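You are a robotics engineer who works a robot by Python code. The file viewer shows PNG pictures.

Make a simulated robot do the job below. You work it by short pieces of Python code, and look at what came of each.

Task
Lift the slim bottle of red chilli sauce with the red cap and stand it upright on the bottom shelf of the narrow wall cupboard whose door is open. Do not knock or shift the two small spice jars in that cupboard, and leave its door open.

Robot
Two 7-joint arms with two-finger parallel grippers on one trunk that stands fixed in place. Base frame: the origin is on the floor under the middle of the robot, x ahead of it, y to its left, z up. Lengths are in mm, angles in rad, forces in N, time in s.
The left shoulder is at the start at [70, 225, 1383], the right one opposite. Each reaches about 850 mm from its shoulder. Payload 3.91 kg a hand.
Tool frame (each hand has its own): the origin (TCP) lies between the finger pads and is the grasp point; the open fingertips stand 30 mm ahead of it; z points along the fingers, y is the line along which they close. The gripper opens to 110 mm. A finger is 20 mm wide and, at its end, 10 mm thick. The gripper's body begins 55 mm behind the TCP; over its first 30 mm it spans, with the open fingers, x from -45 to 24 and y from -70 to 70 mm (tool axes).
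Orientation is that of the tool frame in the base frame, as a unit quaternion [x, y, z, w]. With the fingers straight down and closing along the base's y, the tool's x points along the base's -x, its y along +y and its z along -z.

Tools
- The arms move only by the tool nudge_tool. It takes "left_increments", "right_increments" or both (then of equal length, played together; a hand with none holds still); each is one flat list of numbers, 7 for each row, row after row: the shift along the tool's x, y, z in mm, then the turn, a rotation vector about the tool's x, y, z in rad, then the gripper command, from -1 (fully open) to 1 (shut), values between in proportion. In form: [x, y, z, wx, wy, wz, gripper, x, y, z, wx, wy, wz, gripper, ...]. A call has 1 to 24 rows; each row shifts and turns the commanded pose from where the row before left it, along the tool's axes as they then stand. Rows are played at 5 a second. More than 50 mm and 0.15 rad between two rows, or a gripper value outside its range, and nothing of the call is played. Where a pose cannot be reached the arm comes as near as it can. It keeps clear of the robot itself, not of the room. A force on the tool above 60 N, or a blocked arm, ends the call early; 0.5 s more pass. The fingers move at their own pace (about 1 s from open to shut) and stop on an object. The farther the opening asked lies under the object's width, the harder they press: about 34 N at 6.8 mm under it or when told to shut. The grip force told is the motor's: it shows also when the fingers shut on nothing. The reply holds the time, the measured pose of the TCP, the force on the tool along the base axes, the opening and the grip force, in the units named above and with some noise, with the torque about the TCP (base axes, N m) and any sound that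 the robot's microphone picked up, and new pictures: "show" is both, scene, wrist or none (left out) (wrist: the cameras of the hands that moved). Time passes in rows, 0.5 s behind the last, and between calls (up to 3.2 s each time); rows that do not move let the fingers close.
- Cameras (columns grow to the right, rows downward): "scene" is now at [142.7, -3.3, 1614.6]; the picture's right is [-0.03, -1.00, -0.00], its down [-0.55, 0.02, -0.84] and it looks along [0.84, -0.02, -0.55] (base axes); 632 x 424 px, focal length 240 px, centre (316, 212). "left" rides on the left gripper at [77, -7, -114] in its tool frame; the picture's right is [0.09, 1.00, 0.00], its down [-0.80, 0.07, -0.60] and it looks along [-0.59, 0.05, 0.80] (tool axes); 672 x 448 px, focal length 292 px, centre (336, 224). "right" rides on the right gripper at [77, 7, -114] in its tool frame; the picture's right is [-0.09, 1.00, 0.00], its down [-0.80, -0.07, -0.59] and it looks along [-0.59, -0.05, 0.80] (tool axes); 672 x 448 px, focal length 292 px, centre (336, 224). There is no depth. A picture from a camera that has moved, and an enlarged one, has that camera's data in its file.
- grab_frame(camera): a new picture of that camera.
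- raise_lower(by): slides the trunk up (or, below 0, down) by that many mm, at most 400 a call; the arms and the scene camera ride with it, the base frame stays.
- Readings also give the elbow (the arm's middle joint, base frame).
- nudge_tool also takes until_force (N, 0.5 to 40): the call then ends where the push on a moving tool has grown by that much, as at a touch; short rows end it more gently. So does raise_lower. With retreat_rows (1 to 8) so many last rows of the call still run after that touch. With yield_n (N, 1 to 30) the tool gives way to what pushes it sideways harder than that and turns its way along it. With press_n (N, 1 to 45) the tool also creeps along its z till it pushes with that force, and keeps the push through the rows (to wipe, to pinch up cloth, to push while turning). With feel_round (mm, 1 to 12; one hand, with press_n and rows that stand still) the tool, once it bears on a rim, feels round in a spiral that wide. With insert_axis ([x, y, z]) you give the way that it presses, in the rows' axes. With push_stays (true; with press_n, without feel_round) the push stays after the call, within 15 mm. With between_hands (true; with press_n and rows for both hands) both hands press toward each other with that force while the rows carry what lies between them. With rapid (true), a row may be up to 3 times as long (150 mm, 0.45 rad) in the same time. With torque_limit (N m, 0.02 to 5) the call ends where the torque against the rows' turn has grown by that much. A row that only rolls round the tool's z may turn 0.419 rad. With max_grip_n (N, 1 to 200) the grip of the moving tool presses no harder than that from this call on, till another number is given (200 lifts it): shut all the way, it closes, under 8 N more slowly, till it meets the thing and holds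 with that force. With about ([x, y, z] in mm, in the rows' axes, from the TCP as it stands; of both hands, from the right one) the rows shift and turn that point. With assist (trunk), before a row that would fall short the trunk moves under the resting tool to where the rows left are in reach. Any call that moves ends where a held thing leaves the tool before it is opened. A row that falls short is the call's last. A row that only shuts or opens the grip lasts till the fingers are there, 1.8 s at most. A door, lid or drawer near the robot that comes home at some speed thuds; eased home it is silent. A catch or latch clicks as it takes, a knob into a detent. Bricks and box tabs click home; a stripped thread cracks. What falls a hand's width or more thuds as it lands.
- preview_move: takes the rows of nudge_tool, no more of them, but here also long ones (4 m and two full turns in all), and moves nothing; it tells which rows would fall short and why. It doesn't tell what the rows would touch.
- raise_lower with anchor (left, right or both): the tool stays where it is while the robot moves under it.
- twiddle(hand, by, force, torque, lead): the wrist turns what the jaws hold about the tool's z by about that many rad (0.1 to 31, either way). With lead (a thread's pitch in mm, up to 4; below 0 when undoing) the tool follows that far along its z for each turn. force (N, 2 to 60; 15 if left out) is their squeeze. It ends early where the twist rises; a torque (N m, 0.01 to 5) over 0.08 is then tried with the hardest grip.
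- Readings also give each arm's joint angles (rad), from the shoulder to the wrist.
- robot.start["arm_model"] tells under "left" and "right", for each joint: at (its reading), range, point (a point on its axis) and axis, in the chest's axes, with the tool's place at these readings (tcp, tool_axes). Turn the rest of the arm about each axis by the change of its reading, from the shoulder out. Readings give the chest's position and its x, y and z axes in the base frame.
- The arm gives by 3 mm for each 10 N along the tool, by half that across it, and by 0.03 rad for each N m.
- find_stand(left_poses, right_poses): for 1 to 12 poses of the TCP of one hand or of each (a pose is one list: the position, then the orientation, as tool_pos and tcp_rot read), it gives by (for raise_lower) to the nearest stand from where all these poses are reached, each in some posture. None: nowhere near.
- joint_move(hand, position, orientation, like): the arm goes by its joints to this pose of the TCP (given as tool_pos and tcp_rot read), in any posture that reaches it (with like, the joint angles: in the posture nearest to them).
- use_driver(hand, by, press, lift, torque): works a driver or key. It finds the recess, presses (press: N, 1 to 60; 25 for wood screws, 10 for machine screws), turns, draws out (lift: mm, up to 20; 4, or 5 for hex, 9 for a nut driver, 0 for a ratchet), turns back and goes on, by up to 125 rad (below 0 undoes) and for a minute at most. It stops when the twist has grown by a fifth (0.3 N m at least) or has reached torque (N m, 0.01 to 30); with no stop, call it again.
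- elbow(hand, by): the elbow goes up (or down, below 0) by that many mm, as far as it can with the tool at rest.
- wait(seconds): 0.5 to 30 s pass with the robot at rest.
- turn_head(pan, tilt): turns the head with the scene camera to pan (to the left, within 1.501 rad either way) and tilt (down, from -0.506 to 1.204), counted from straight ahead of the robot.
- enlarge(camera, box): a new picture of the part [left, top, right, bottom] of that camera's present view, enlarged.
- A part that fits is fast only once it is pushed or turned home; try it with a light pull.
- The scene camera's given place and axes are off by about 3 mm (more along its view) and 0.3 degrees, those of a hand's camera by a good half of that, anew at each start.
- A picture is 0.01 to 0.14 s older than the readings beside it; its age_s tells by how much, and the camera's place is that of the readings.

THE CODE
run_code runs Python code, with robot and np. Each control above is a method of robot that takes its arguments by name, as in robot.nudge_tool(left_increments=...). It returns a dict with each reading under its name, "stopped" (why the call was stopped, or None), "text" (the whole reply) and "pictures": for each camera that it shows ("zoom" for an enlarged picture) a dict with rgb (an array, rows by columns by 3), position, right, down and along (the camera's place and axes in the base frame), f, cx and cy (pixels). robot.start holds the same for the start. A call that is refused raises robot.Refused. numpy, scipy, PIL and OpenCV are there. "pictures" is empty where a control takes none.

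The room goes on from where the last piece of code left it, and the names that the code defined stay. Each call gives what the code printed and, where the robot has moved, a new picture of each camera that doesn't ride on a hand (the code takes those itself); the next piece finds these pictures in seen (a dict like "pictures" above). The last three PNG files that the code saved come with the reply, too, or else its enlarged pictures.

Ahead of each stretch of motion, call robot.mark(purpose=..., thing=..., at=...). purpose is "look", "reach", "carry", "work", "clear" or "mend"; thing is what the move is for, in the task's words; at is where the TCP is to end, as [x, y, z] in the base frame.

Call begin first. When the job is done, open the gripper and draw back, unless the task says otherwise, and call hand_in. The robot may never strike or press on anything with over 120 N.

Request:
begin()

```text
The code runs in /workdir/runs/start0.
clock: 0.0
left_tool_pos: [304.1, 48.3, 1561.3]
left_tcp_rot: [0.001, 1.0, 0.0, 0.0]
left_contact_force: [0.6, -0.3, 0.0]
left_torque: [0.0, 0.0, 0.01]
left_grip_width: 109.8
left_finger_force: 0.0
left_joint angles: [2.897, 0.361, -2.187, 1.557, 1.204, 2.009, -1.03]
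left_elbow: [150.2, 317.6, 1656.5]
right_tool_pos: [263.8, -159.6, 1560.8]
right_tcp_rot: [0.001, 1.0, 0.001, -0.001]
right_contact_force: [-0.1, 0.3, 0.8]
right_torque: [0.01, 0.0, -0.02]
right_grip_width: 110.0
right_finger_force: 0.1
right_joint angles: [0.168, 2.557, 0.576, 1.819, 1.03, 2.011, -1.436]
right_elbow: [45.4, -380.4, 1638.4]
trunk travel left (down, up): [-878.0, 62.0]
chest position: [2.7, -1.3, 1384.0]
chest axes: [[1.0, 0.0, -0.0023], [0.0, 1.0, 0.0005], [0.0023, -0.0005, 1.0]]
head pan, tilt: [-0.028, 0.578]
at 0 s; pictures: scene
```

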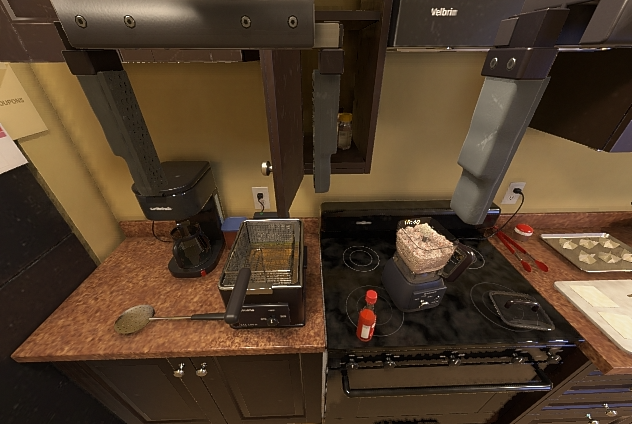

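```python
from PIL import Image
print(robot.start.keys())
print(robot.start['arm_model'])
def save(p,name,scale=1):
    im=Image.fromarray(p['rgb'])
    if scale!=1: im=im.resize((int(im.width*scale),int(im.height*scale)),Image.LANCZOS)
    im.save(name)
def meta(p): return {k:v for k,v in p.items() if k!='rgb'}
S0=robot.start['pictures']['scene']
print(meta(S0))
L0=robot.grab_frame(camera='left')['pictures']['left']
R0=robot.grab_frame(camera='right')['pictures']['right']
print(meta(L0),meta(R0))
save(S0,'s0.png',2);save(L0,'l0.png');save(R0,'r0.png')
```

```text
dict_keys(['stopped', 'text', 'clock', 'left_tool_pos', 'left_tcp_rot', 'left_contact_force', 'left_torque', 'left_grip_width', 'left_finger_force', 'left_joint angles', 'left_elbow', 'right_tool_pos', 'right_tcp_rot', 'right_contact_force', 'right_torque', 'right_grip_width', 'right_finger_force', 'right_joint angles', 'right_elbow', 'trunk travel left (down, up)', 'chest position', 'chest axes', 'head pan, tilt', 'pictures', 'arm_model'])
{'left': {'at': [2.89777, 0.36093, -2.18707, 1.55683, 1.20463, 2.00887, -1.03009], 'range': [[-1.15192, 2.96706], [-0.40143, 2.56563], [-2.56563, 2.56563], [0.03491, 2.51327], [-1.46608, 1.46608], [-2.00713, 2.00713], [-3.00197, 3.00197]], 'point': [[66.9, 155.7, 0.3], [66.9, 225.7, 0.2], [87.0, 257.6, 82.0], [146.6, 316.5, 275.5], [331.4, 107.7, 337.7], [296.3, 49.5, 369.4], [296.5, 49.4, 314.4]], 'axis': [[0.0, -1.0, 0.0005], [-0.971, 0.0001, 0.2393], [-0.2238, -0.3536, -0.9082], [0.7435, 0.5406, -0.3937], [-0.2151, -0.3642, -0.9061], [0.8574, -0.5146, 0.0033], [-0.0035, 0.0006, 1.0]], 'slides': [False, False, False, False, False, False, False], 'tcp': [297.0, 49.4, 179.4], 'tool_axes': [[-1.0, -0.0001, -0.0035], [-0.0001, 1.0, -0.0006], [0.0035, -0.0006, -1.0]]}, 'right':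 {'at': [0.16755, 2.55621, 0.57683, 1.81951, 1.02992, 2.01044, -1.43623], 'range': [[-1.15192, 2.96706], [-0.40143, 2.56563], [-2.56563, 2.56563], [0.03491, 2.51327], [-1.46608, 1.46608], [-2.00713, 2.00713], [-3.00197, 3.00197]], 'point': [[66.9, -154.3, 0.4], [66.9, -224.3, 0.5], [54.2, -274.0, 74.4], [40.1, -380.8, 255.8], [265.2, -224.9, 337.3], [255.9, -157.7, 369.3], [256.1, -157.6, 314.3]], 'axis': [[0.0, -1.0, 0.0005], [-0.9856, -0.0001, -0.1691], [-0.1409, -0.5521, 0.8218], [-0.6158, 0.6989, 0.3639], [0.0542, -0.4232, 0.9044], [-0.9909, -0.1345, -0.0036], [0.0034, 0.0015, -1.0]], 'slides': [False, False, False, False, False, False, False], 'tcp': [256.6, -157.4, 179.3], 'tool_axes': [[-1.0, -0.0003, -0.0034], [-0.0003, 1.0, 0.0015], [0.0034, 0.0015, -1.0]]}}
{'position': array([ 142.7,   -3.3, 1614.6]), 'right': array([-2.740e-02, -9.996e-01, -5.000e-04]), 'down': array([-0.5479,  0.0154, -0.8364]), 'along': array([ 0.8361, -0.0227, -0.5481]), 'f': 239.9, 'cx': 316.0, 'cy': 212.0, 'age_s': 0.031}
{'position': array([ 226.1,   40.5, 1677.1]), 'right': array([-0.0861,  0.9963,  0.0025]), 'down': array([0.8029, 0.068 , 0.5922]), 'along': array([ 0.5899,  0.053 , -0.8058]), 'f': 291.5, 'cx': 336.0, 'cy': 224.0, 'age_s': 0.05} {'position': array([ 185.8, -152.3, 1674.4]), 'right': array([8.730e-02, 9.961e-01, 8.000e-04]), 'down': array([ 0.8017, -0.0707,  0.5935]), 'along': array([ 0.5914, -0.0512, -0.8048]), 'f': 291.5, 'cx': 336.0, 'cy': 224.0, 'age_s': 0.045}
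at 0 s; pictures: s0.png, l0.png, r0.png
```

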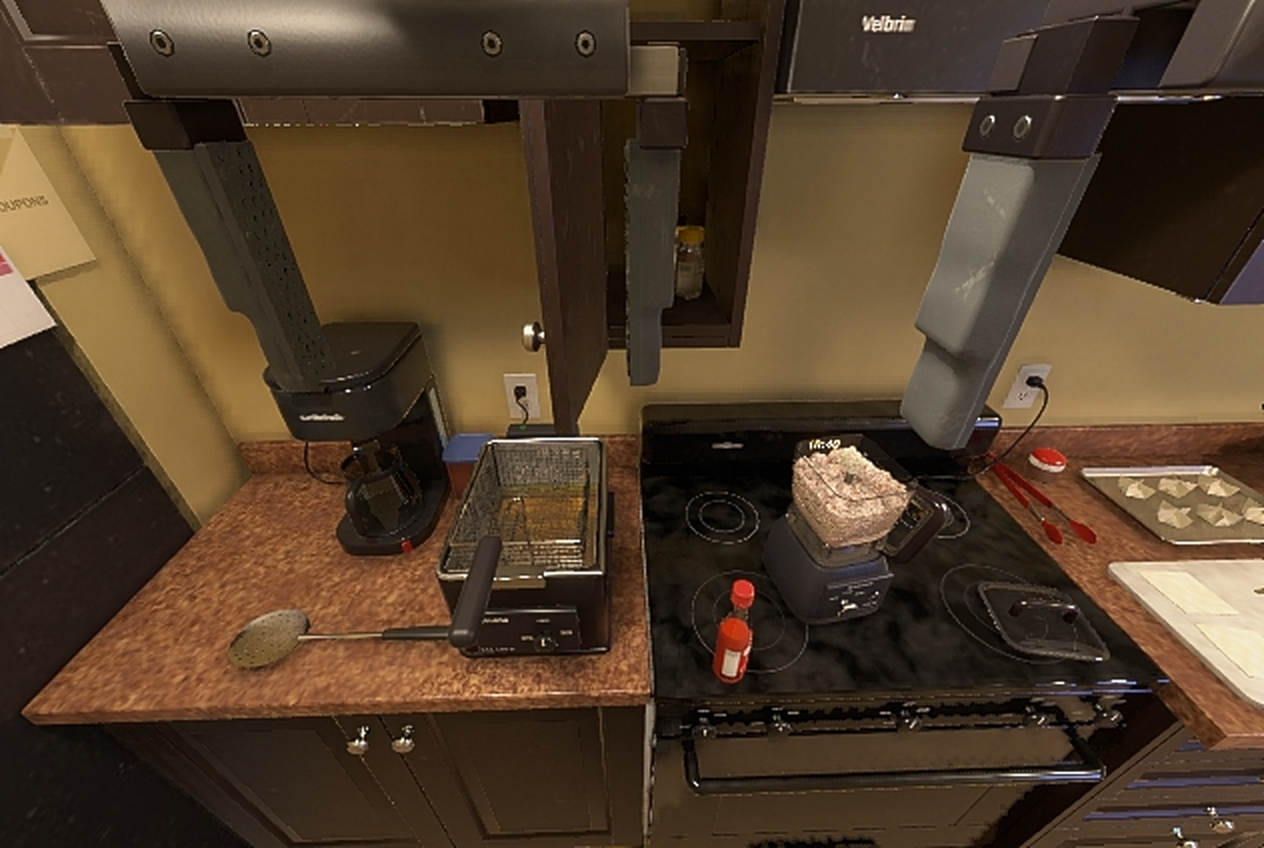

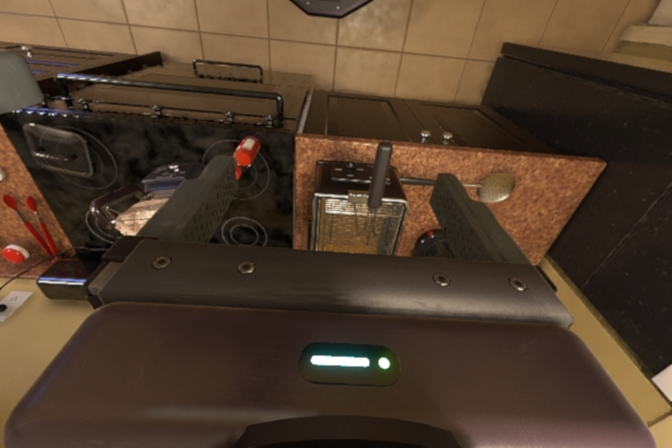

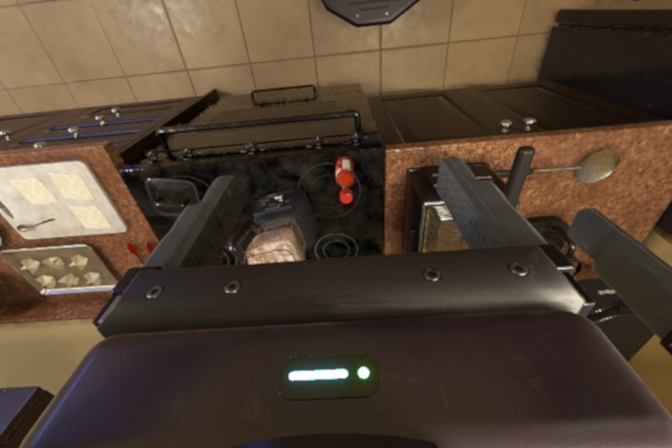

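```python
Z1=robot.enlarge(camera='scene',box=[330,275,410,355])['pictures']['zoom']
Z2=robot.enlarge(camera='right',box=[305,140,385,220])['pictures']['zoom']
Z3=robot.enlarge(camera='left',box=[210,120,290,200])['pictures']['zoom']
for z in (Z1,Z2,Z3): print(meta(z),z['rgb'].shape)
save(Z1,'z1.png');save(Z2,'z2.png');save(Z3,'z3.png')
```

```text
{'position': array([ 142.7,   -3.3, 1614.6]), 'right': array([-2.740e-02, -9.996e-01, -5.000e-04]), 'down': array([-0.5479,  0.0154, -0.8364]), 'along': array([ 0.8361, -0.0227, -0.5481]), 'f': 1271.4, 'cx': 29.8, 'cy': -333.9, 'age_s': 0.031} (424, 632, 3)
{'position': array([ 185.8, -152.3, 1674.4]), 'right': array([8.730e-02, 9.961e-01, 8.000e-04]), 'down': array([ 0.8017, -0.0707,  0.5935]), 'along': array([ 0.5914, -0.0512, -0.8048]), 'f': 1632.6, 'cx': 285.6, 'cy': 470.4, 'age_s': 0.045} (448, 672, 3)
{'position': array([ 226.1,   40.5, 1677.1]), 'right': array([-0.0861,  0.9963,  0.0025]), 'down': array([0.8029, 0.068 , 0.5922]), 'along': array([ 0.5899,  0.053 , -0.8058]), 'f': 1632.6, 'cx': 817.6, 'cy': 582.4, 'age_s': 0.05} (448, 672, 3)
at 0 s; pictures: z1.png, z2.png, z3.png
```

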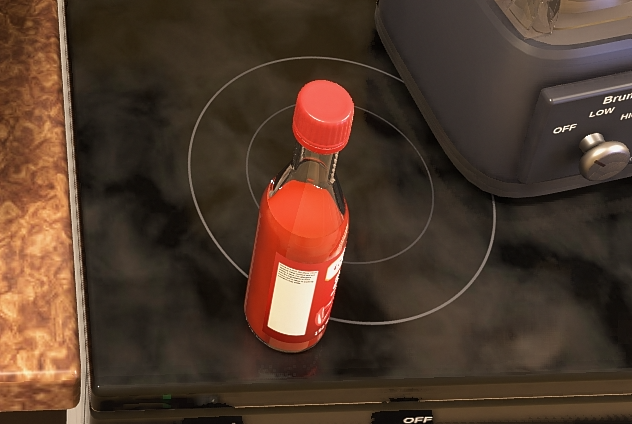

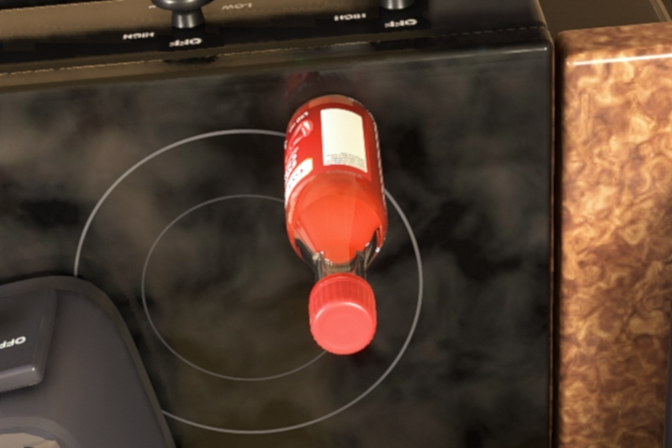

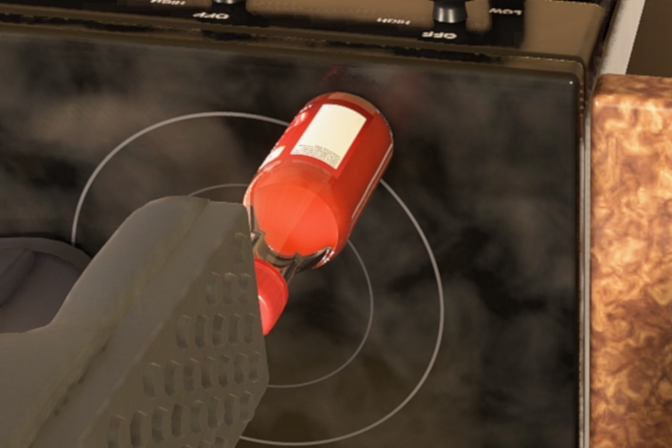

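```python
def ray(p,u,v):
    d=np.array(p['along'])+np.array(p['right'])*(u-p['cx'])/p['f']+np.array(p['down'])*(v-p['cy'])/p['f']
    return np.array(p['position'],float),d/np.linalg.norm(d)
def tri(*obs):
    A=np.zeros((3,3));b=np.zeros(3);rs=[]
    for p,u,v in obs:
        o,d=ray(p,u,v);M=np.eye(3)-np.outer(d,d);A+=M;b+=M@o;rs.append((o,M))
    x=np.linalg.solve(A,b)
    return x.round(1),[round(float(np.linalg.norm(M@(x-o))),1) for o,M in rs]
def onp(p,u,v,ax,val):
    o,d=ray(p,u,v);return (o+d*(val-o[ax])/d[ax]).round(1)
def proj(p,X):
    d=np.array(X,float)-p['position'];z=d@p['along']
    return np.array([p['cx']+p['f']*(d@p['right'])/z,p['cy']+p['f']*(d@p['down'])/z])
print('cap top',tri((Z1,325,101),(Z2,343,326)))
print('label c1',tri((Z1,267,328),(Z2,361,115),(Z3,367,118)))
print('label c2',tri((Z1,304,334),(Z2,320,111),(Z3,324,104)))
print('label c3',tri((Z1,279,263),(Z2,366,172),(Z3,335,168)))
print('label c4',tri((Z1,318,271),(Z2,324,166),(Z3,291,153)))
print('hob corner',tri((Z1,97,386),(Z2,546,49),(Z3,571,82)))
print('ring centre',tri((Z1,340,183),(Z2,250,287)))
Z4=robot.enlarge(camera='scene',box=[240,0,420,230])['pictures']['zoom']
Z5=robot.enlarge(camera='scene',box=[290,100,390,185])['pictures']['zoom']
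def gam(p,name,g=0.55,scale=1):
    a=(255*(p['rgb']/255.)**g).astype(np.uint8); save({'rgb':a},name,scale)
gam(Z4,'z4.png',scale=2);gam(Z5,'z5.png',scale=2)
print(meta(Z4),meta(Z5))
```

```text
cap top (array([ 539.7, -158.5, 1097. ]), [1.3, 1.3])
label c1 (array([ 521.1, -143.8,  931.4]), [1.0, 0.6, 0.4])
label c2 (array([ 516.5, -163.2,  932.1]), [1.3, 0.7, 1.0])
label c3 (array([ 520.5, -143.8,  993.8]), [1.1, 0.5, 0.7])
label c4 (array([ 515.6, -162.7,  993.8]), [0.8, 0.5, 0.8])
hob corner (array([504.5, -50.9, 908.3]), [1.6, 0.7, 1.0])
ring centre (array([ 622.6, -209.2,  912.1]), [0.1, 0.1])
{'position': array([ 142.7,   -3.3, 1614.6]), 'right': array([-2.740e-02, -9.996e-01, -5.000e-04]), 'down': array([-0.5479,  0.0154, -0.8364]), 'along': array([ 0.8361, -0.0227, -0.5481]), 'f': 442.2, 'cx': 290.2, 'cy': 390.8, 'age_s': 0.031} {'position': array([ 142.7,   -3.3, 1614.6]), 'right': array([-2.740e-02, -9.996e-01, -5.000e-04]), 'down': array([-0.5479,  0.0154, -0.8364]), 'along': array([ 0.8361, -0.0227, -0.5481]), 'f': 1196.7, 'cx': 196.3, 'cy': 558.7, 'age_s': 0.031}
at 0 s; pictures: z4.png, z5.png
```

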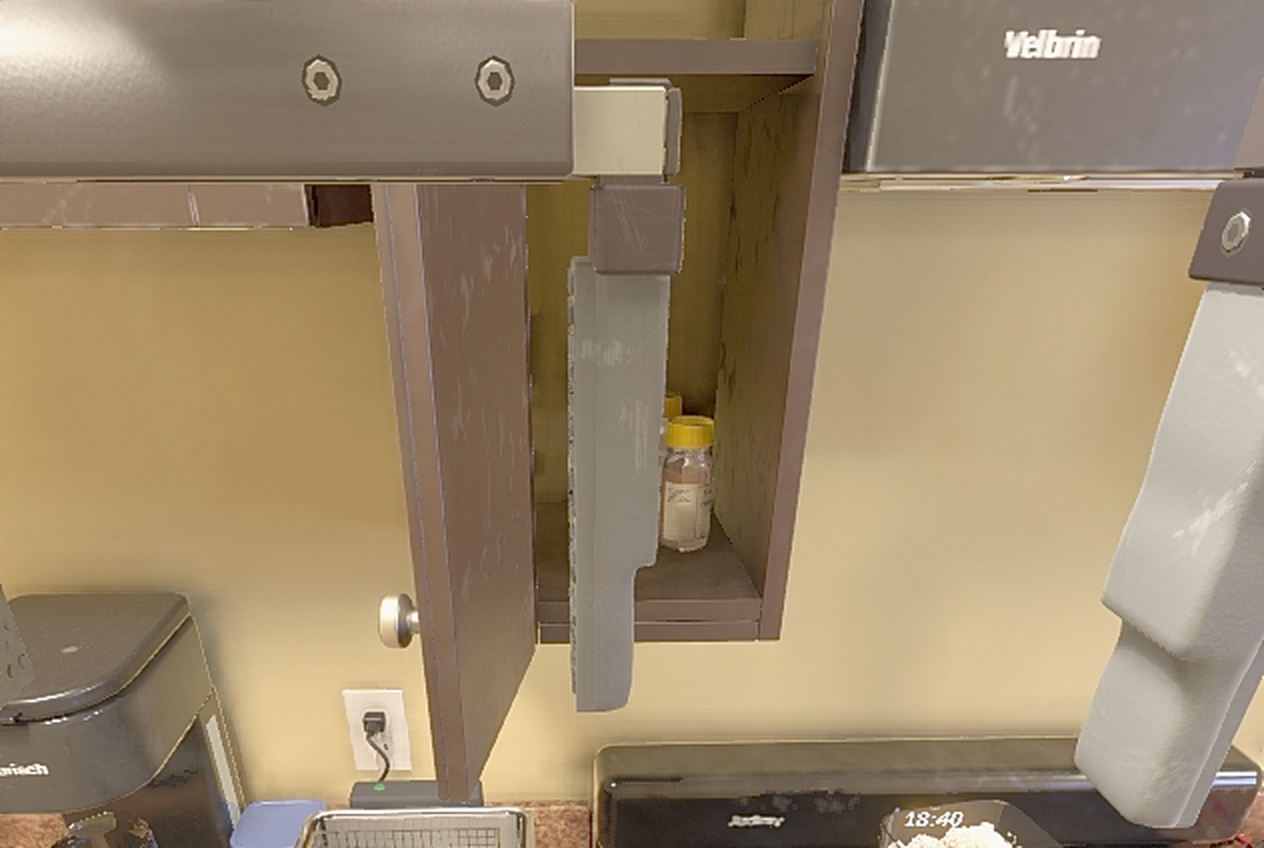

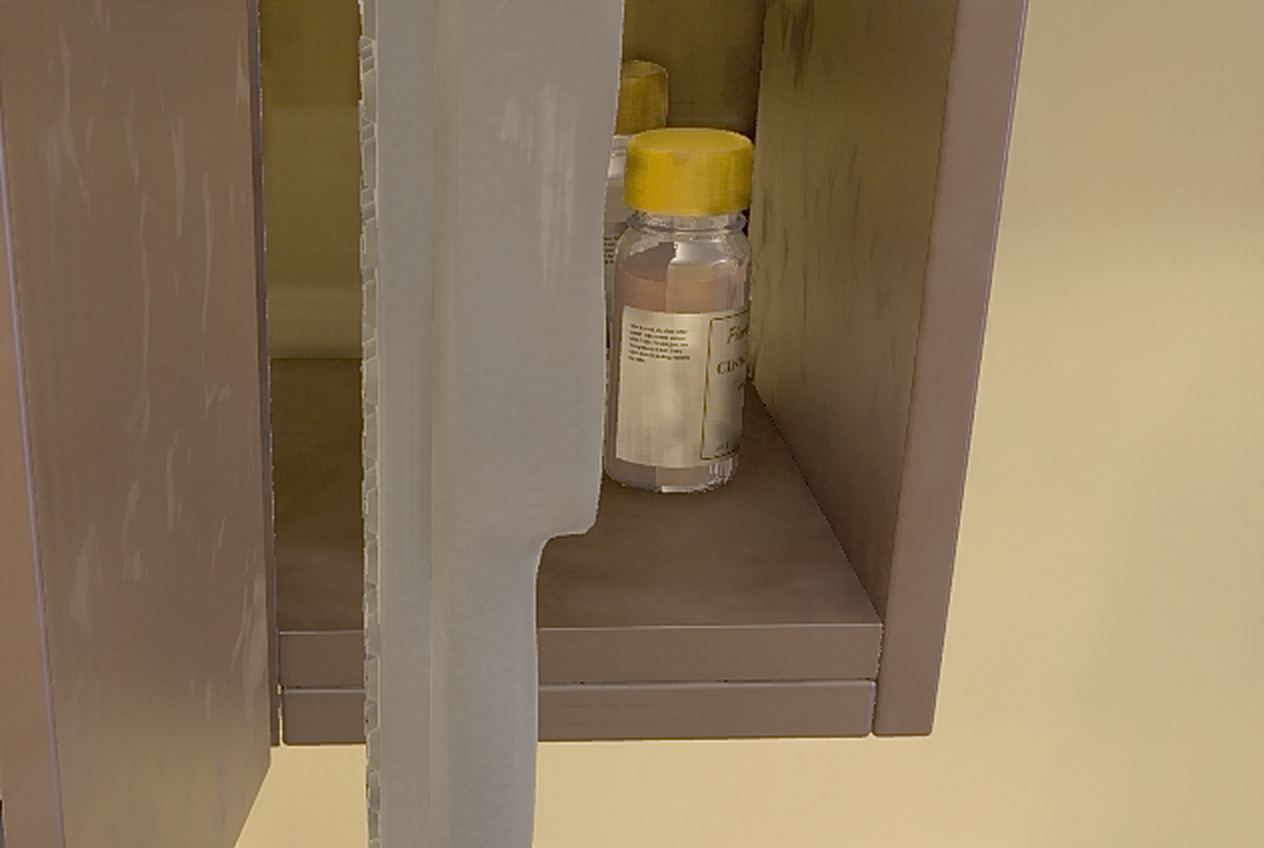

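```python
Z6=robot.enlarge(camera='scene',box=[100,180,340,260])['pictures']['zoom']
gam(Z6,'z6.png',0.7,2)
Z7=robot.enlarge(camera='right',box=[0,240,160,448])['pictures']['zoom']
gam(Z7,'z7.png',0.7,1)
Z8=robot.enlarge(camera='left',box=[0,200,160,360])['pictures']['zoom']
gam(Z8,'z8.png',0.7,1)
print('backsplash bottom',onp(S0,126,236.5,2,912))
for xf in (780,800,820,840,860):
    print(xf,'shelf FL',onp(Z5,280/2,631/2,0,xf),'FR',onp(Z5,880/2,624/2,0,xf),'bottom R',onp(Z5,932/2,734/2,0,xf),'upper shelf under',onp(Z4,812/2,75/2,0,xf))
    z=onp(Z5,880/2,624/2,0,xf)[2]
    print('   back',onp(Z5,300/2,359/2,2,z),'jar front',onp(Z5,672/2,492/2,2,z))
```

```text
backsplash bottom [1032.5  851.8  912. ]
780 shelf FL [ 780.    10.9 1360.6] FR [ 780.  -158.3 1360.8] bottom R [ 780.  -177.2 1326.9] upper shelf under [ 780.  -152.6 1675. ]
   back [1049.     6.6 1360.8] jar front [ 894.3 -113.7 1360.8]
800 shelf FL [ 800.    11.4 1352.6] FR [ 800.  -163.1 1352.8] bottom R [ 800.  -182.7 1317.9] upper shelf under [ 800.  -157.3 1676.9]
   back [1077.6    7.  1352.8] jar front [ 918.  -117.2 1352.8]
820 shelf FL [ 820.    11.8 1344.7] FR [ 820.  -168.  1344.8] bottom R [ 820.  -188.1 1308.9] upper shelf under [ 820.  -162.  1678.8]
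   back [1106.2    7.3 1344.8] jar front [ 941.7 -120.7 1344.8]
840 shelf FL [ 840.    12.3 1336.7] FR [ 840.  -172.9 1336.9] bottom R [ 840.  -193.6 1299.9] upper shelf under [ 840.  -166.7 1680.7]
   back [1134.4    7.6 1336.9] jar front [ 965.1 -124.1 1336.9]
860 shelf FL [ 860.    12.7 1328.7] FR [ 860.  -177.7 1328.9] bottom R [ 860.  -199.1 1290.8] upper shelf under [ 860.  -171.4 1682.6]
   back [1162.9    7.9 1328.9] jar front [ 988.8 -127.6 1328.9]
at 0 s; pictures: z6.png, z7.png, z8.png
```

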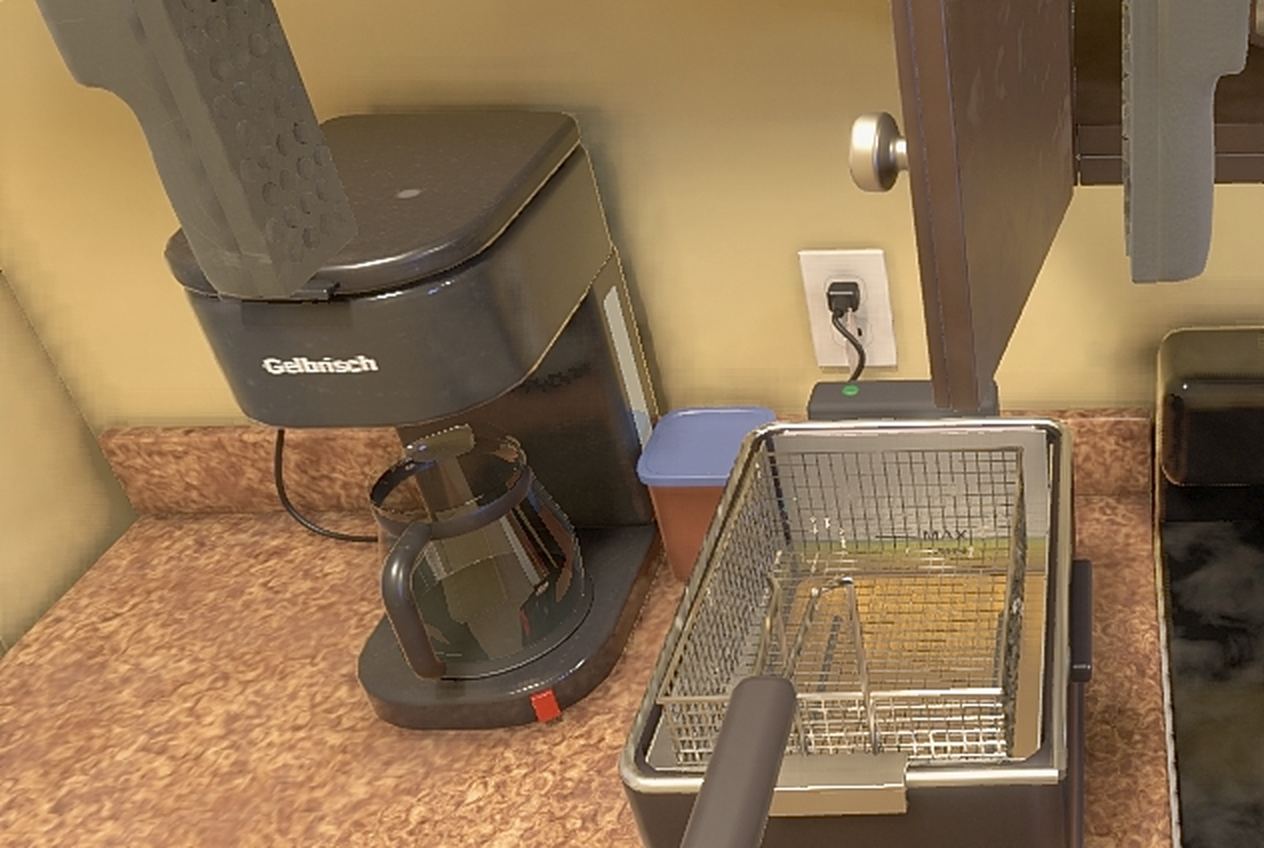

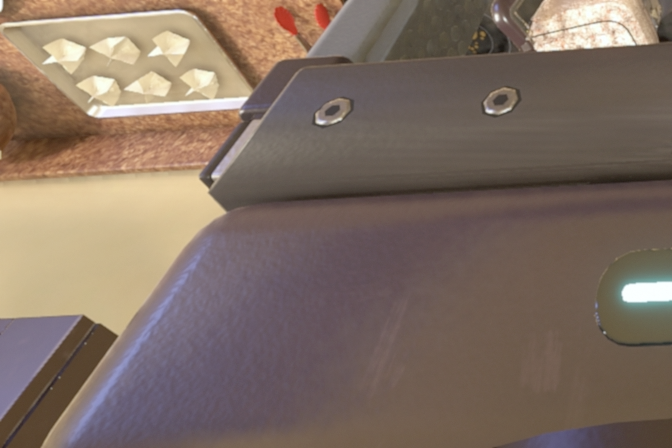

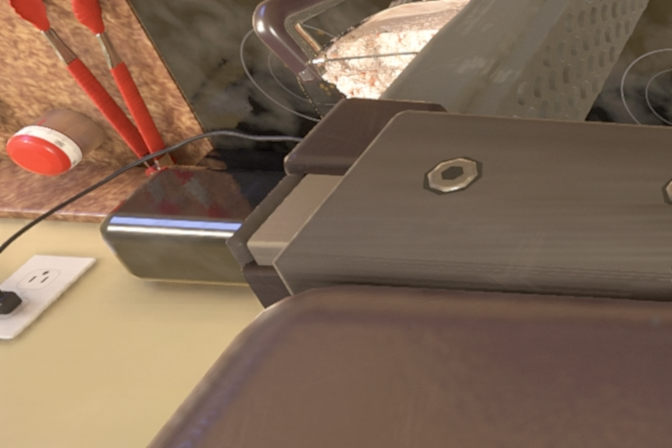

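```python
from scipy.spatial.transform import Rotation as Rot, Slerp
from scipy.optimize import least_squares
AM=robot.start['arm_model']['right']
q_at=np.array(AM['at']);rng=np.array(AM['range']);PT=np.array(AM['point']);AX=np.array(AM['axis']);AX/=np.linalg.norm(AX,axis=1)[:,None]
CH=np.array(robot.start['chest position']);CA=np.array(robot.start['chest axes']).T
def fk(q,dz=0):
    R=np.eye(3);t=np.zeros(3);pts=[]
    for i in range(7):
        pts.append(R@PT[i]+t)
        Ri=Rot.from_rotvec(AX[i]*(q[i]-q_at[i])).as_matrix()
        t=t+R@(PT[i]-Ri@PT[i]);R=R@Ri
    p=R@np.array(AM['tcp'])+t;Rt=R@np.array(AM['tool_axes']).T
    c=CH+[0,0,dz]
    return CA@p+c,CA@Rt,np.array([CA@x+c for x in pts])
print(fk(robot.start['right_joint angles']))
def ori(yaw,pitch=0,up=True):
    z=np.array([np.cos(yaw)*np.cos(pitch),np.sin(yaw)*np.cos(pitch),-np.sin(pitch)])
    y=np.array([np.sin(yaw),-np.cos(yaw),0])*(1 if up else -1)
    return np.column_stack([np.cross(y,z),y,z])
def ik(p,R,q0,w=0.02,dz=0):
    def f(q):
        pp,RR,_=fk(q,dz)
        return np.r_[(pp-p)/100,3*Rot.from_matrix(RR@R.T).as_rotvec(),w*(q-q0)]
    s=least_squares(f,np.clip(q0,rng[:,0]+1e-3,rng[:,1]-1e-3),bounds=(rng[:,0],rng[:,1]))
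    return s.x,np.linalg.norm(s.fun[:6])
np.set_printoptions(precision=2,suppress=True,linewidth=160)
rs=np.random.RandomState(0)
for name,p in (('grasp',[540,-158,987]),('place',[835,-70,1440])):
  for up in (True,False):
    print(name,up)
    for k in range(8):
        q0=rs.uniform(rng[:,0],rng[:,1])
        q,e=ik(np.array(p),ori(0.15,0,up),q0,0.005)
        if e<0.02: print('  ',q,'elbow',fk(q)[2][3].round())
```

```text
(array([ 259.85196421, -158.94777846, 1562.73227904]), array([[-1.00000689e+00,  8.61895080e-04,  1.55861369e-03],
       [ 8.59660551e-04,  1.00000032e+00,  1.09841888e-03],
       [-1.55721957e-03,  1.10078155e-03, -1.00000786e+00]]), array([[  69.60092   , -155.6002    , 1384.16898   ],
       [  69.60112075, -225.60025   , 1384.23398006],
       [  57.03126534, -275.277967  , 1458.17140949],
       [  43.26300731, -382.03715213, 1639.62141453],
       [ 268.67808273, -226.37502667, 1720.70561177],
       [ 259.50181423, -159.17141833, 1752.73387739],
       [ 259.60055425, -159.09351741, 1697.73341429]]))
grasp True
   [ 0.04  0.55 -0.9   1.55  0.75  0.06 -2.57] elbow [  94. -370. 1122.]
   [ 0.74  0.65 -1.98  1.43  1.29 -0.43 -2.14] elbow [ 233. -391. 1194.]
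   [-0.27 -0.1   0.02  1.6  -0.2   0.22  3.  ] elbow [   8. -195. 1091.]
   [ 0.07  0.57 -0.94  1.54  0.77  0.04 -2.55] elbow [ 100. -374. 1124.]
   [ 0.21  0.63 -1.16  1.52  0.91 -0.05 -2.44] elbow [ 130. -389. 1139.]
   [-0.24  0.18 -0.29  1.6   0.18  0.22 -3.  ] elbow [  19. -273. 1092.]
   [-0.17  0.33 -0.48  1.59  0.39  0.19 -2.84] elbow [  39. -314. 1099.]
grasp False
   [-0.19  0.3  -0.44  1.59  0.35  0.2   0.27] elbow [  34. -305. 1097.]
   [-0.21 -0.39  0.35  1.57 -0.57  0.13 -0.42] elbow [  29. -118. 1106.]
   [-0.27 -0.07 -0.01  1.6  -0.16  0.23 -0.11] elbow [   8. -203. 1091.]
   [-0.21 -0.4   0.37  1.57 -0.59  0.13 -0.43] elbow [  31. -115. 1107.]
   [-0.21 -0.4   0.37  1.57 -0.59  0.13 -0.43] elbow [  31. -115. 1107.]
   [ 0.28  0.65 -1.27  1.51  0.97 -0.09  0.75] elbow [ 144. -393. 1146.]
place True
   [ 1.78  0.34 -1.74  1.03 -0.14 -0.51 -1.32] elbow [ 354. -307. 1440.]
   [ 1.1  -0.11 -0.25  1.03  0.07 -0.57 -3.  ] elbow [ 344. -189. 1267.]
place False
   [ 1.36  0.26 -0.97  1.03 -0.06 -0.57  1.03] elbow [ 359. -287. 1333.]
   [ 1.09 -0.31  0.06  1.03  0.11 -0.54 -0.25] elbow [ 332. -136. 1269.]
   [ 1.18  0.07 -0.54  1.04  0.01 -0.58  0.52] elbow [ 353. -237. 1284.]
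   [ 1.17  0.06 -0.52  1.04  0.02 -0.58  0.49] elbow [ 352. -234. 1282.]
at 0 s; pictures: none, as the robot has not moved
```

```python
Z9=robot.enlarge(camera='scene',box=[480,170,560,250])['pictures']['zoom']
Z10=robot.enlarge(camera='left',box=[0,240,80,330])['pictures']['zoom']
robot.mark(purpose='look',thing='bottom shelf of the narrow wall cupboard',at=robot.start['right_tool_pos'])
r=robot.turn_head(pan=-0.55,tilt=0.5)
print(r['text'])
S1=r['pictures']['scene'];print(meta(S1))
c=proj(S1,[800,-75,1420]);print(c)
Z11=robot.enlarge(camera='scene',box=[int(c[0]-75),int(c[1]-50),int(c[0]+75),int(c[1]+50)])['pictures']['zoom']
save(Z9,'z9.png');save(Z10,'z10.png');gam(Z11,'z11.png',0.55,2)
```

```text
clock: 1.4
left_tool_pos: [304.3, 48.7, 1561.3]
left_tcp_rot: [0.001, 1.0, 0.001, 0.0]
left_contact_force: [0.8, -0.2, -0.6]
left_torque: [-0.02, 0.03, 0.01]
left_grip_width: 109.8
left_finger_force: 0.0
left_joint angles: [2.897, 0.361, -2.187, 1.557, 1.203, 2.011, -1.031]
left_elbow: [147.4, 315.2, 1659.1]
right_tool_pos: [264.0, -159.8, 1560.6]
right_tcp_rot: [0.001, 1.0, 0.002, -0.001]
right_contact_force: [0.0, 0.4, -0.4]
right_torque: [-0.04, 0.02, 0.01]
right_grip_width: 110.0
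right_finger_force: 0.1
right_joint angles: [0.168, 2.555, 0.576, 1.819, 1.03, 2.011, -1.436]
right_elbow: [43.9, -381.5, 1638.9]
trunk travel left (down, up): [-878.0, 62.0]
chest position: [2.7, -1.3, 1384.0]
chest axes: [[1.0, 0.0, -0.0023], [0.0, 1.0, 0.0005], [0.0023, -0.0005, 1.0]]
head pan, tilt: [-0.548, 0.501]
{'position': array([ 131.3,  -48.2, 1621.6]), 'right': array([-0.52, -0.85,  0.  ]), 'down': array([-0.41,  0.25, -0.88]), 'along': array([ 0.75, -0.46, -0.48]), 'f': 239.9, 'cx': 316.0, 'cy': 212.0, 'age_s': 0.046}
[187.66 170.69]
at 1 s; pictures: scene, z9.png, z10.png, z11.png
```

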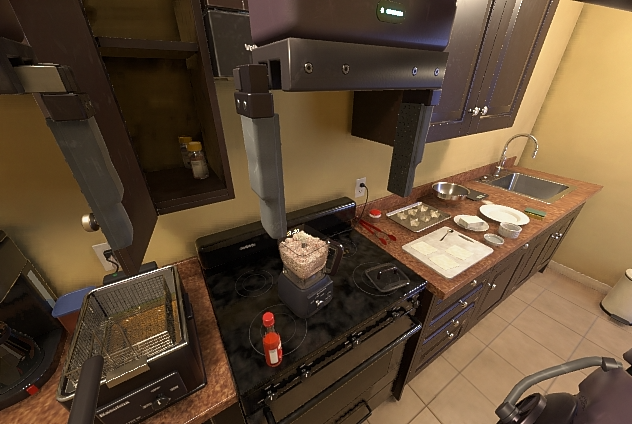

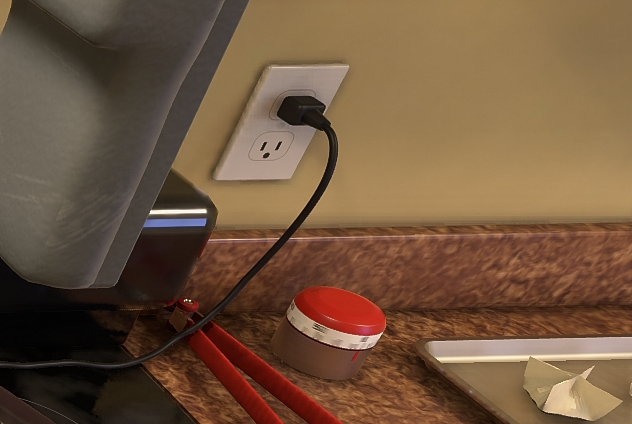

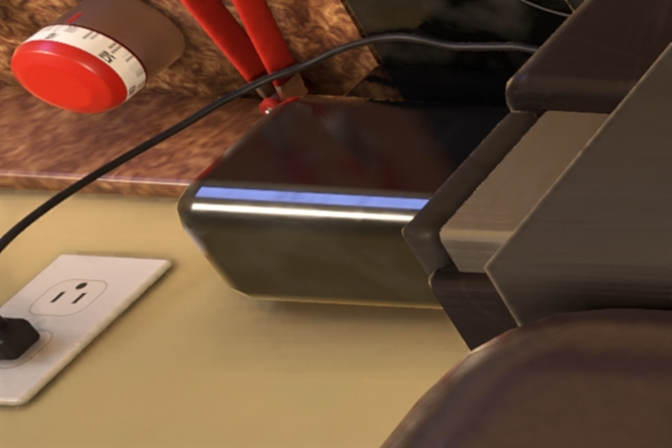

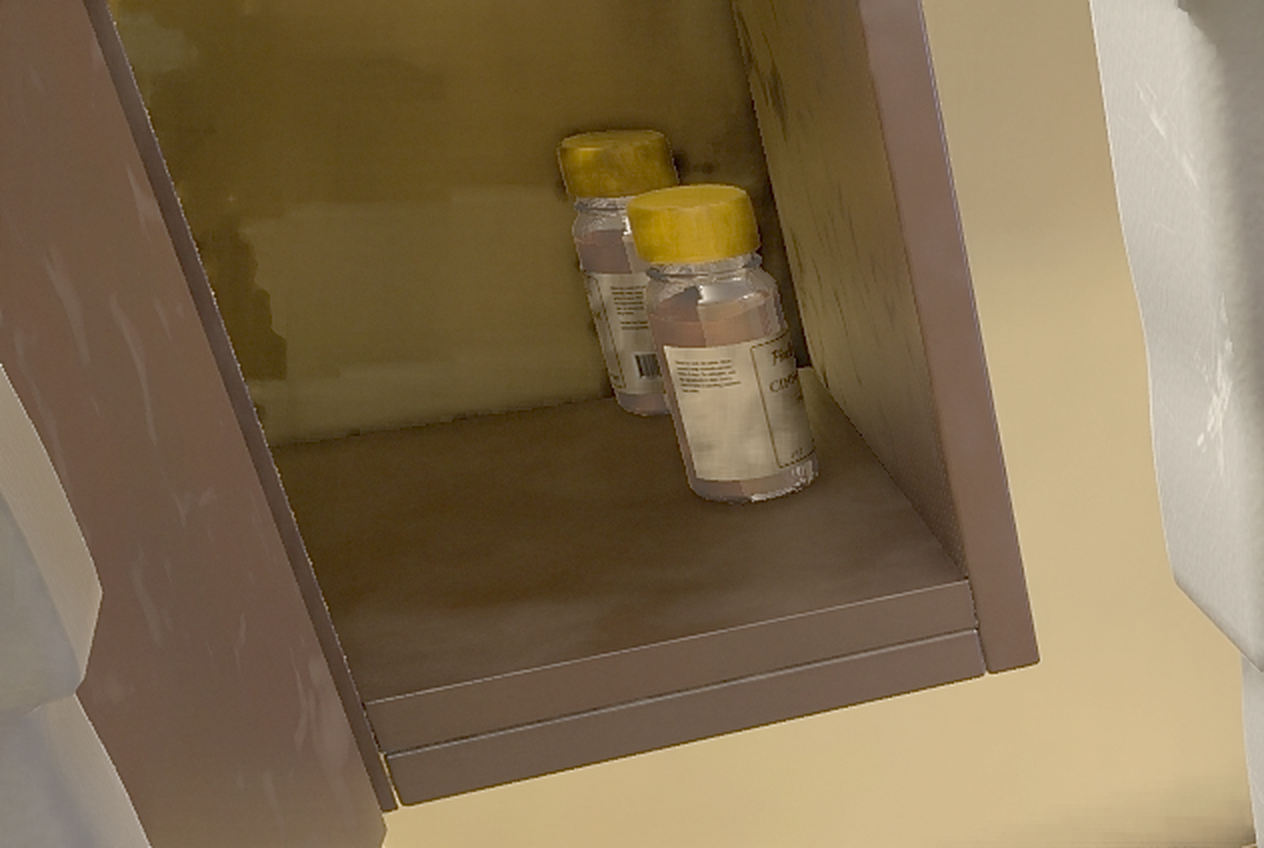

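```python
print('outlet',tri((Z9,265,156),(Z10,82,286)),tri((Z9,214,179),(Z10,169,261)))
print('FL',tri((Z5,280/2,631/2),(Z11,364/2,704/2)))
print('FR',tri((Z5,880/2,624/2),(Z11,967/2,580/2)))
print('BR',tri((Z5,932/2,734/2),(Z11,1039/2,661/2)))
print('jar label',tri((Z5,623/2,306/2),(Z11,664/2,346/2)))
for z in (1350,1360):
  print('jar1 front',onp(Z11,752/2,502/2,2,z),'jar2',onp(Z11,660/2,415/2,2,z),'back',onp(Z11,450/2,420/2,2,z))
print('door bottom', onp(Z4,470/2,797/2,2,1327),onp(Z4,440/2,797/2,2,1327),onp(Z4,534/2,650/2,2,1327))
# bottle radius
for p,(a,b) in ((Z1,((252,270),(340,278))),(Z2,((285,165),(381,160)))):
    for uv in (a,b):
        o,d=ray(p,*uv); n=np.array([-d[1],d[0]]);n/=np.linalg.norm(n); print('r',round(n@(np.array([539.7,-158.5])-o[:2]),1))
qs=np.array(r['right_joint angles'])
yaw=0.15
G=np.array([540,-158.5,987.]);Rg=ori(yaw)
P=G-Rg[:,2]*100+[0,0,10]
qg,e=ik(G,Rg,np.array([0.07,0.57,-0.94,1.54,0.77,0.04,-2.55]));qp,e2=ik(P,Rg,qg)
print(P,qg,e,qp,e2)
for s in np.linspace(0,1,11):
    p,R,pts=fk(qs+(qp-qs)*s);print(round(s,1),p.round(),'z',R[:,2],'x',R[:,0],'el',pts[3].round(),'wr',pts[5].round())
```

```text
outlet (array([1001.2, -852.7, 1100.5]), [0.2, 0.2]) (array([ 999.3, -818. , 1080.6]), [0.1, 0.1])
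FL (array([ 746.4,   10.2, 1373.4]), [0.6, 0.6])
FR (array([ 759.7, -153.4, 1368.6]), [0.3, 0.3])
BR (array([ 747.9, -168.5, 1341.2]), [0.2, 0.2])
jar label (array([ 868.8,  -91.8, 1425.8]), [0.3, 0.3])
jar1 front [ 921.3 -110.7 1350. ] jar2 [1047.7  -94.5 1350. ] back [1085.6  -19.9 1350. ]
jar1 front [ 892.2 -108.4 1360. ] jar2 [1013.9  -92.8 1360. ] back [1050.4  -21.  1360. ]
door bottom [ 567.   49. 1327.] [ 567.5   66.4 1327. ] [ 766.7   15.3 1327. ]
r -21.9
r 24.3
r 24.4
r -22.5
[ 441.12 -173.44  997.  ] [ 0.07  0.57 -0.94  1.54  0.77  0.04 -2.55] 1.0336650339467879e-06 [-0.16  0.73 -0.99  1.79  0.95  0.09 -2.61] 8.371050803386558e-05
0.0 [ 260. -159. 1563.] z [ 0.  0. -1.] x [-1.  0. -0.] el [  43. -383. 1639.] wr [ 259. -160. 1753.]
0.1 [ 286. -178. 1556.] z [-0.12  0.39 -0.91] x [-0.99 -0.03  0.12] el [  58. -428. 1606.] wr [ 309. -252. 1729.]
0.2 [ 319. -199. 1549.] z [-0.18  0.72 -0.67] x [-0.98 -0.06  0.19] el [  70. -467. 1564.] wr [ 352. -335. 1677.]
0.3 [ 358. -226. 1536.] z [-0.15  0.93 -0.34] x [-0.97 -0.07  0.23] el [  80. -496. 1514.] wr [ 387. -403. 1600.]
0.4 [ 402. -259. 1507.] z [-0.04  1.    0.02] x [-0.96 -0.04  0.28] el [  87. -516. 1460.] wr [ 409. -449. 1503.]
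0.5 [ 445. -292. 1458.] z [0.15 0.93 0.33] x [-0.93  0.01  0.37] el [  89. -525. 1402.] wr [ 417. -469. 1396.]
0.6 [ 481. -316. 1385.] z [0.37 0.77 0.52] x [-0.86  0.08  0.5 ] el [  87. -523. 1344.] wr [ 410. -462. 1286.]
0.7 [ 503. -322. 1292.] z [0.61 0.55 0.57] x [-0.73  0.11  0.67] el [  81. -510. 1287.] wr [ 387. -427. 1184.]
0.8 [ 506. -303. 1187.] z [0.81 0.35 0.47] x [-0.54  0.11  0.84] el [  72. -487. 1235.] wr [ 352. -368. 1097.]
0.9 [ 485. -252. 1084.] z [0.94 0.2  0.27] x [-0.28  0.06  0.96] el [  59. -454. 1189.] wr [ 306. -291. 1033.]
1.0 [ 441. -173.  997.] z [0.99 0.15 0.  ] x [-0. -0.  1.] el [  44. -413. 1151.] wr [ 253. -202.  997.]
at 1 s; pictures: none, as the robot has not moved
```

```python
P=G-Rg[:,2]*115+[0,0,10]
qp,e2=ik(P,Rg,qg)
robot.mark(purpose='reach',thing='slim bottle of red chilli sauce',at=G.tolist())
r=robot.joint_move(hand='right',position=P.tolist(),orientation=Rot.from_matrix(Rg).as_quat().tolist(),like=qp.tolist())
print(r['text'])
R1=robot.grab_frame(camera='right')['pictures']['right'];print(meta(R1))
save(R1,'r1.png',2)
```

```text
Traceback (most recent call last):
  File "code8", line 5, in <module>
    r=robot.joint_move(hand='right',position=P.tolist(),orientation=Rot.from_matrix(Rg).as_quat().tolist(),like=qp.tolist())
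Refused: it found no way there; nothing moved
at 1 s; pictures: scene
```

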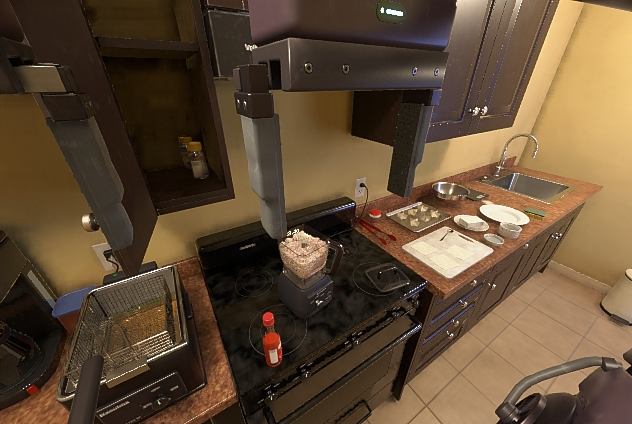

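```python
def pose(r,h='right'): return np.array(r[h+'_tool_pos'],float),Rot.from_quat(r[h+'_tcp_rot']).as_matrix()
def rows_from(p0,R0,poses,grips):
    out=[];p,R=p0,R0
    if np.isscalar(grips): grips=[grips]*len(poses)
    for (p1,R1),g in zip(poses,grips):
        out.append(np.r_[R.T@(p1-p),Rot.from_matrix(R.T@R1).as_rotvec(),g]);p,R=p1,R1
    return np.array(out)
def stat(rows): print(len(rows),'max shift',np.linalg.norm(rows[:,:3],axis=1).max().round(1),'max turn',np.linalg.norm(rows[:,3:6],axis=1).max().round(3),'sum turn',np.linalg.norm(rows[:,3:6],axis=1).sum().round(2))
p0,R0_=pose(r)
ss=np.linspace(0,1,25)[1:]
poses=[fk(qs+(qp-qs)*s)[:2] for s in ss]
rows=rows_from(p0,R0_,poses,-1);stat(rows)
pv=robot.preview_move(right_increments=rows.ravel().tolist());print(pv)
print(robot.find_stand(right_poses=[list(P)+list(Rot.from_matrix(Rg).as_quat()),list(G)+list(Rot.from_matrix(Rg).as_quat()),[830,-70,1460]+list(Rot.from_matrix(Rg).as_quat())]))
```

```text
24 max shift 52.6 max turn 0.173 sum turn 3.64
{'stopped': None, 'text': 'every row is in reach', 'every row is in reach': '', 'pictures': {}}
{'stopped': None, 'text': 'by: 0.0', 'by': 0.0, 'pictures': {}}
at 1 s; pictures: scene
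```

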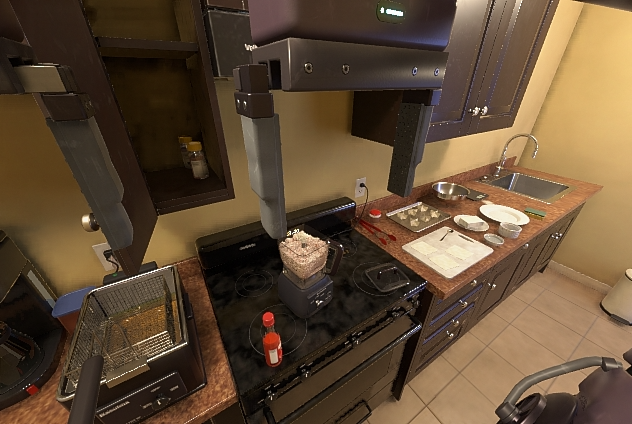

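```python
rv=Rot.from_matrix(R0_.T@Rg).as_rotvec();print(rv,np.linalg.norm(rv))
def bez(pts,s):
    pts=[np.array(x,float) for x in pts]
    while len(pts)>1: pts=[a+(b-a)*s for a,b in zip(pts[:-1],pts[1:])]
    return pts[0]
w=np.r_[0.5,0.85,np.ones(20),0.85,0.5];ss=np.cumsum(w)/w.sum()
poses=[(bez([p0,[370,-250,1290],P],s),R0_@Rot.from_rotvec(rv*s).as_matrix()) for s in ss]
rows=rows_from(p0,R0_,poses,-1);stat(rows)
print(robot.preview_move(right_increments=rows.ravel().tolist())['text'])
q=qs.copy()
for (p,R) in poses:
    q,e=ik(p,R,q);print(p.round(),R[:,2],q,round(e,3),fk(q)[2][3].round())
```

```text
[-2.14  0.16  2.14] 3.0312337012906543
24 max shift 26.7 max turn 0.134 sum turn 3.03
right hand would fall short: row 3, 4, 5, 6, 7, 8, 9, 10, 11, 12, 13, 14, 15, 16, 17, 18, 19, 20, 21, 22, 23, 24 (row 3: joint 2, 5 at its end (1 is at the shoulder); short by 27.0 mm and 0.122 rad; another posture of the arm reaches the last pose; with assist the robot looks for a place from which the rows are in reach)
[ 269. -164. 1549.] [-0.    0.05 -1.  ] [ 0.17  2.57  0.49  1.84  1.18  1.96 -1.31] 0.0 [  44. -381. 1640.]
[ 276. -170. 1528.] [-0.    0.13 -0.99] [ 0.07  2.5   0.51  1.86  1.47  1.97 -0.95] 0.001 [  70. -398. 1631.]
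[ 285. -177. 1504.] [ 0.01  0.22 -0.97] [-0.    2.38  0.56  1.87  1.47  2.01 -0.81] 0.242 [  87. -424. 1609.]
[ 294. -183. 1480.] [ 0.03  0.31 -0.95] [-0.02  2.31  0.53  1.87  1.47  2.01 -0.75] 0.502 [  92. -441. 1593.]
[ 303. -188. 1456.] [ 0.05  0.4  -0.92] [-0.03  2.23  0.49  1.87  1.47  2.01 -0.7 ] 0.763 [  94. -457. 1575.]
[ 311. -193. 1432.] [ 0.09  0.48 -0.88] [-0.03  2.16  0.44  1.86  1.47  2.01 -0.67] 1.024 [  94. -471. 1556.]
[ 319. -197. 1407.] [ 0.13  0.55 -0.83] [-0.03  2.08  0.37  1.84  1.47  2.01 -0.65] 1.283 [  93. -484. 1536.]
[ 327. -201. 1383.] [ 0.18  0.61 -0.77] [-0.02  2.    0.29  1.82  1.47  2.01 -0.65] 1.536 [  92. -496. 1514.]
[ 335. -204. 1358.] [ 0.23  0.66 -0.72] [-0.02  1.92  0.21  1.78  1.47  2.01 -0.66] 1.78 [  91. -507. 1489.]
[ 343. -206. 1334.] [ 0.29  0.7  -0.65] [-0.05  1.82  0.15  1.73  1.47  2.01 -0.68] 2.012 [  93. -515. 1461.]
[ 350. -208. 1309.] [ 0.35  0.73 -0.59] [-0.19  1.72  0.2   1.66  1.47  2.01 -0.73] 2.225 [  98. -522. 1428.]
[ 358. -209. 1284.] [ 0.42  0.74 -0.52] [-1.15  1.63  1.07  1.56  1.47  2.01 -0.79] 2.414 [ 105. -524. 1389.]
[ 365. -209. 1260.] [ 0.49  0.75 -0.46] [ 0.01  2.57 -0.77  2.51  0.72  0.41 -2.4 ] 0.029 [  82. -401. 1628.]
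[ 371. -209. 1235.] [ 0.55  0.74 -0.39] [-0.09  2.43 -0.79  2.51  0.76  0.3  -2.45] 0.0 [ 104. -431. 1601.]
[ 378. -208. 1210.] [ 0.62  0.71 -0.33] [-0.19  2.26 -0.78  2.49  0.77  0.21 -2.51] 0.0 [ 117. -466. 1559.]
[ 385. -207. 1184.] [ 0.68  0.68 -0.26] [-0.27  2.07 -0.76  2.45  0.77  0.14 -2.57] 0.0 [ 118. -496. 1506.]
[ 391. -204. 1159.] [ 0.74  0.64 -0.21] [-0.33  1.85 -0.74  2.4   0.75  0.09 -2.63] 0.0 [ 106. -518. 1445.]
[ 397. -202. 1134.] [ 0.8   0.58 -0.16] [-0.35  1.63 -0.74  2.34  0.72  0.07 -2.69] 0.0 [  85. -526. 1382.]
[ 403. -198. 1108.] [ 0.85  0.51 -0.11] [-0.34  1.42 -0.77  2.26  0.72  0.07 -2.73] 0.0 [  63. -520. 1324.]
[ 409. -194. 1083.] [ 0.89  0.44 -0.07] [-0.33  1.23 -0.8   2.18  0.73  0.08 -2.75] 0.0 [  46. -504. 1273.]
[ 414. -189. 1057.] [ 0.93  0.36 -0.04] [-0.32  1.06 -0.83  2.09  0.77  0.1  -2.74] 0.0 [  33. -480. 1229.]
[ 419. -184. 1032.] [ 0.96  0.27 -0.02] [-0.3   0.9  -0.84  1.98  0.81  0.12 -2.72] 0.0 [  23. -452. 1192.]
[ 424. -179. 1010.] [ 0.98  0.2  -0.  ] [-0.3   0.77 -0.85  1.89  0.85  0.14 -2.69] 0.0 [  17. -424. 1164.]
[ 426. -176.  997.] [0.99 0.15 0.  ] [-0.29  0.69 -0.85  1.83  0.87  0.16 -2.66] 0.0 [  14. -406. 1150.]
at 1 s; pictures: scene
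```

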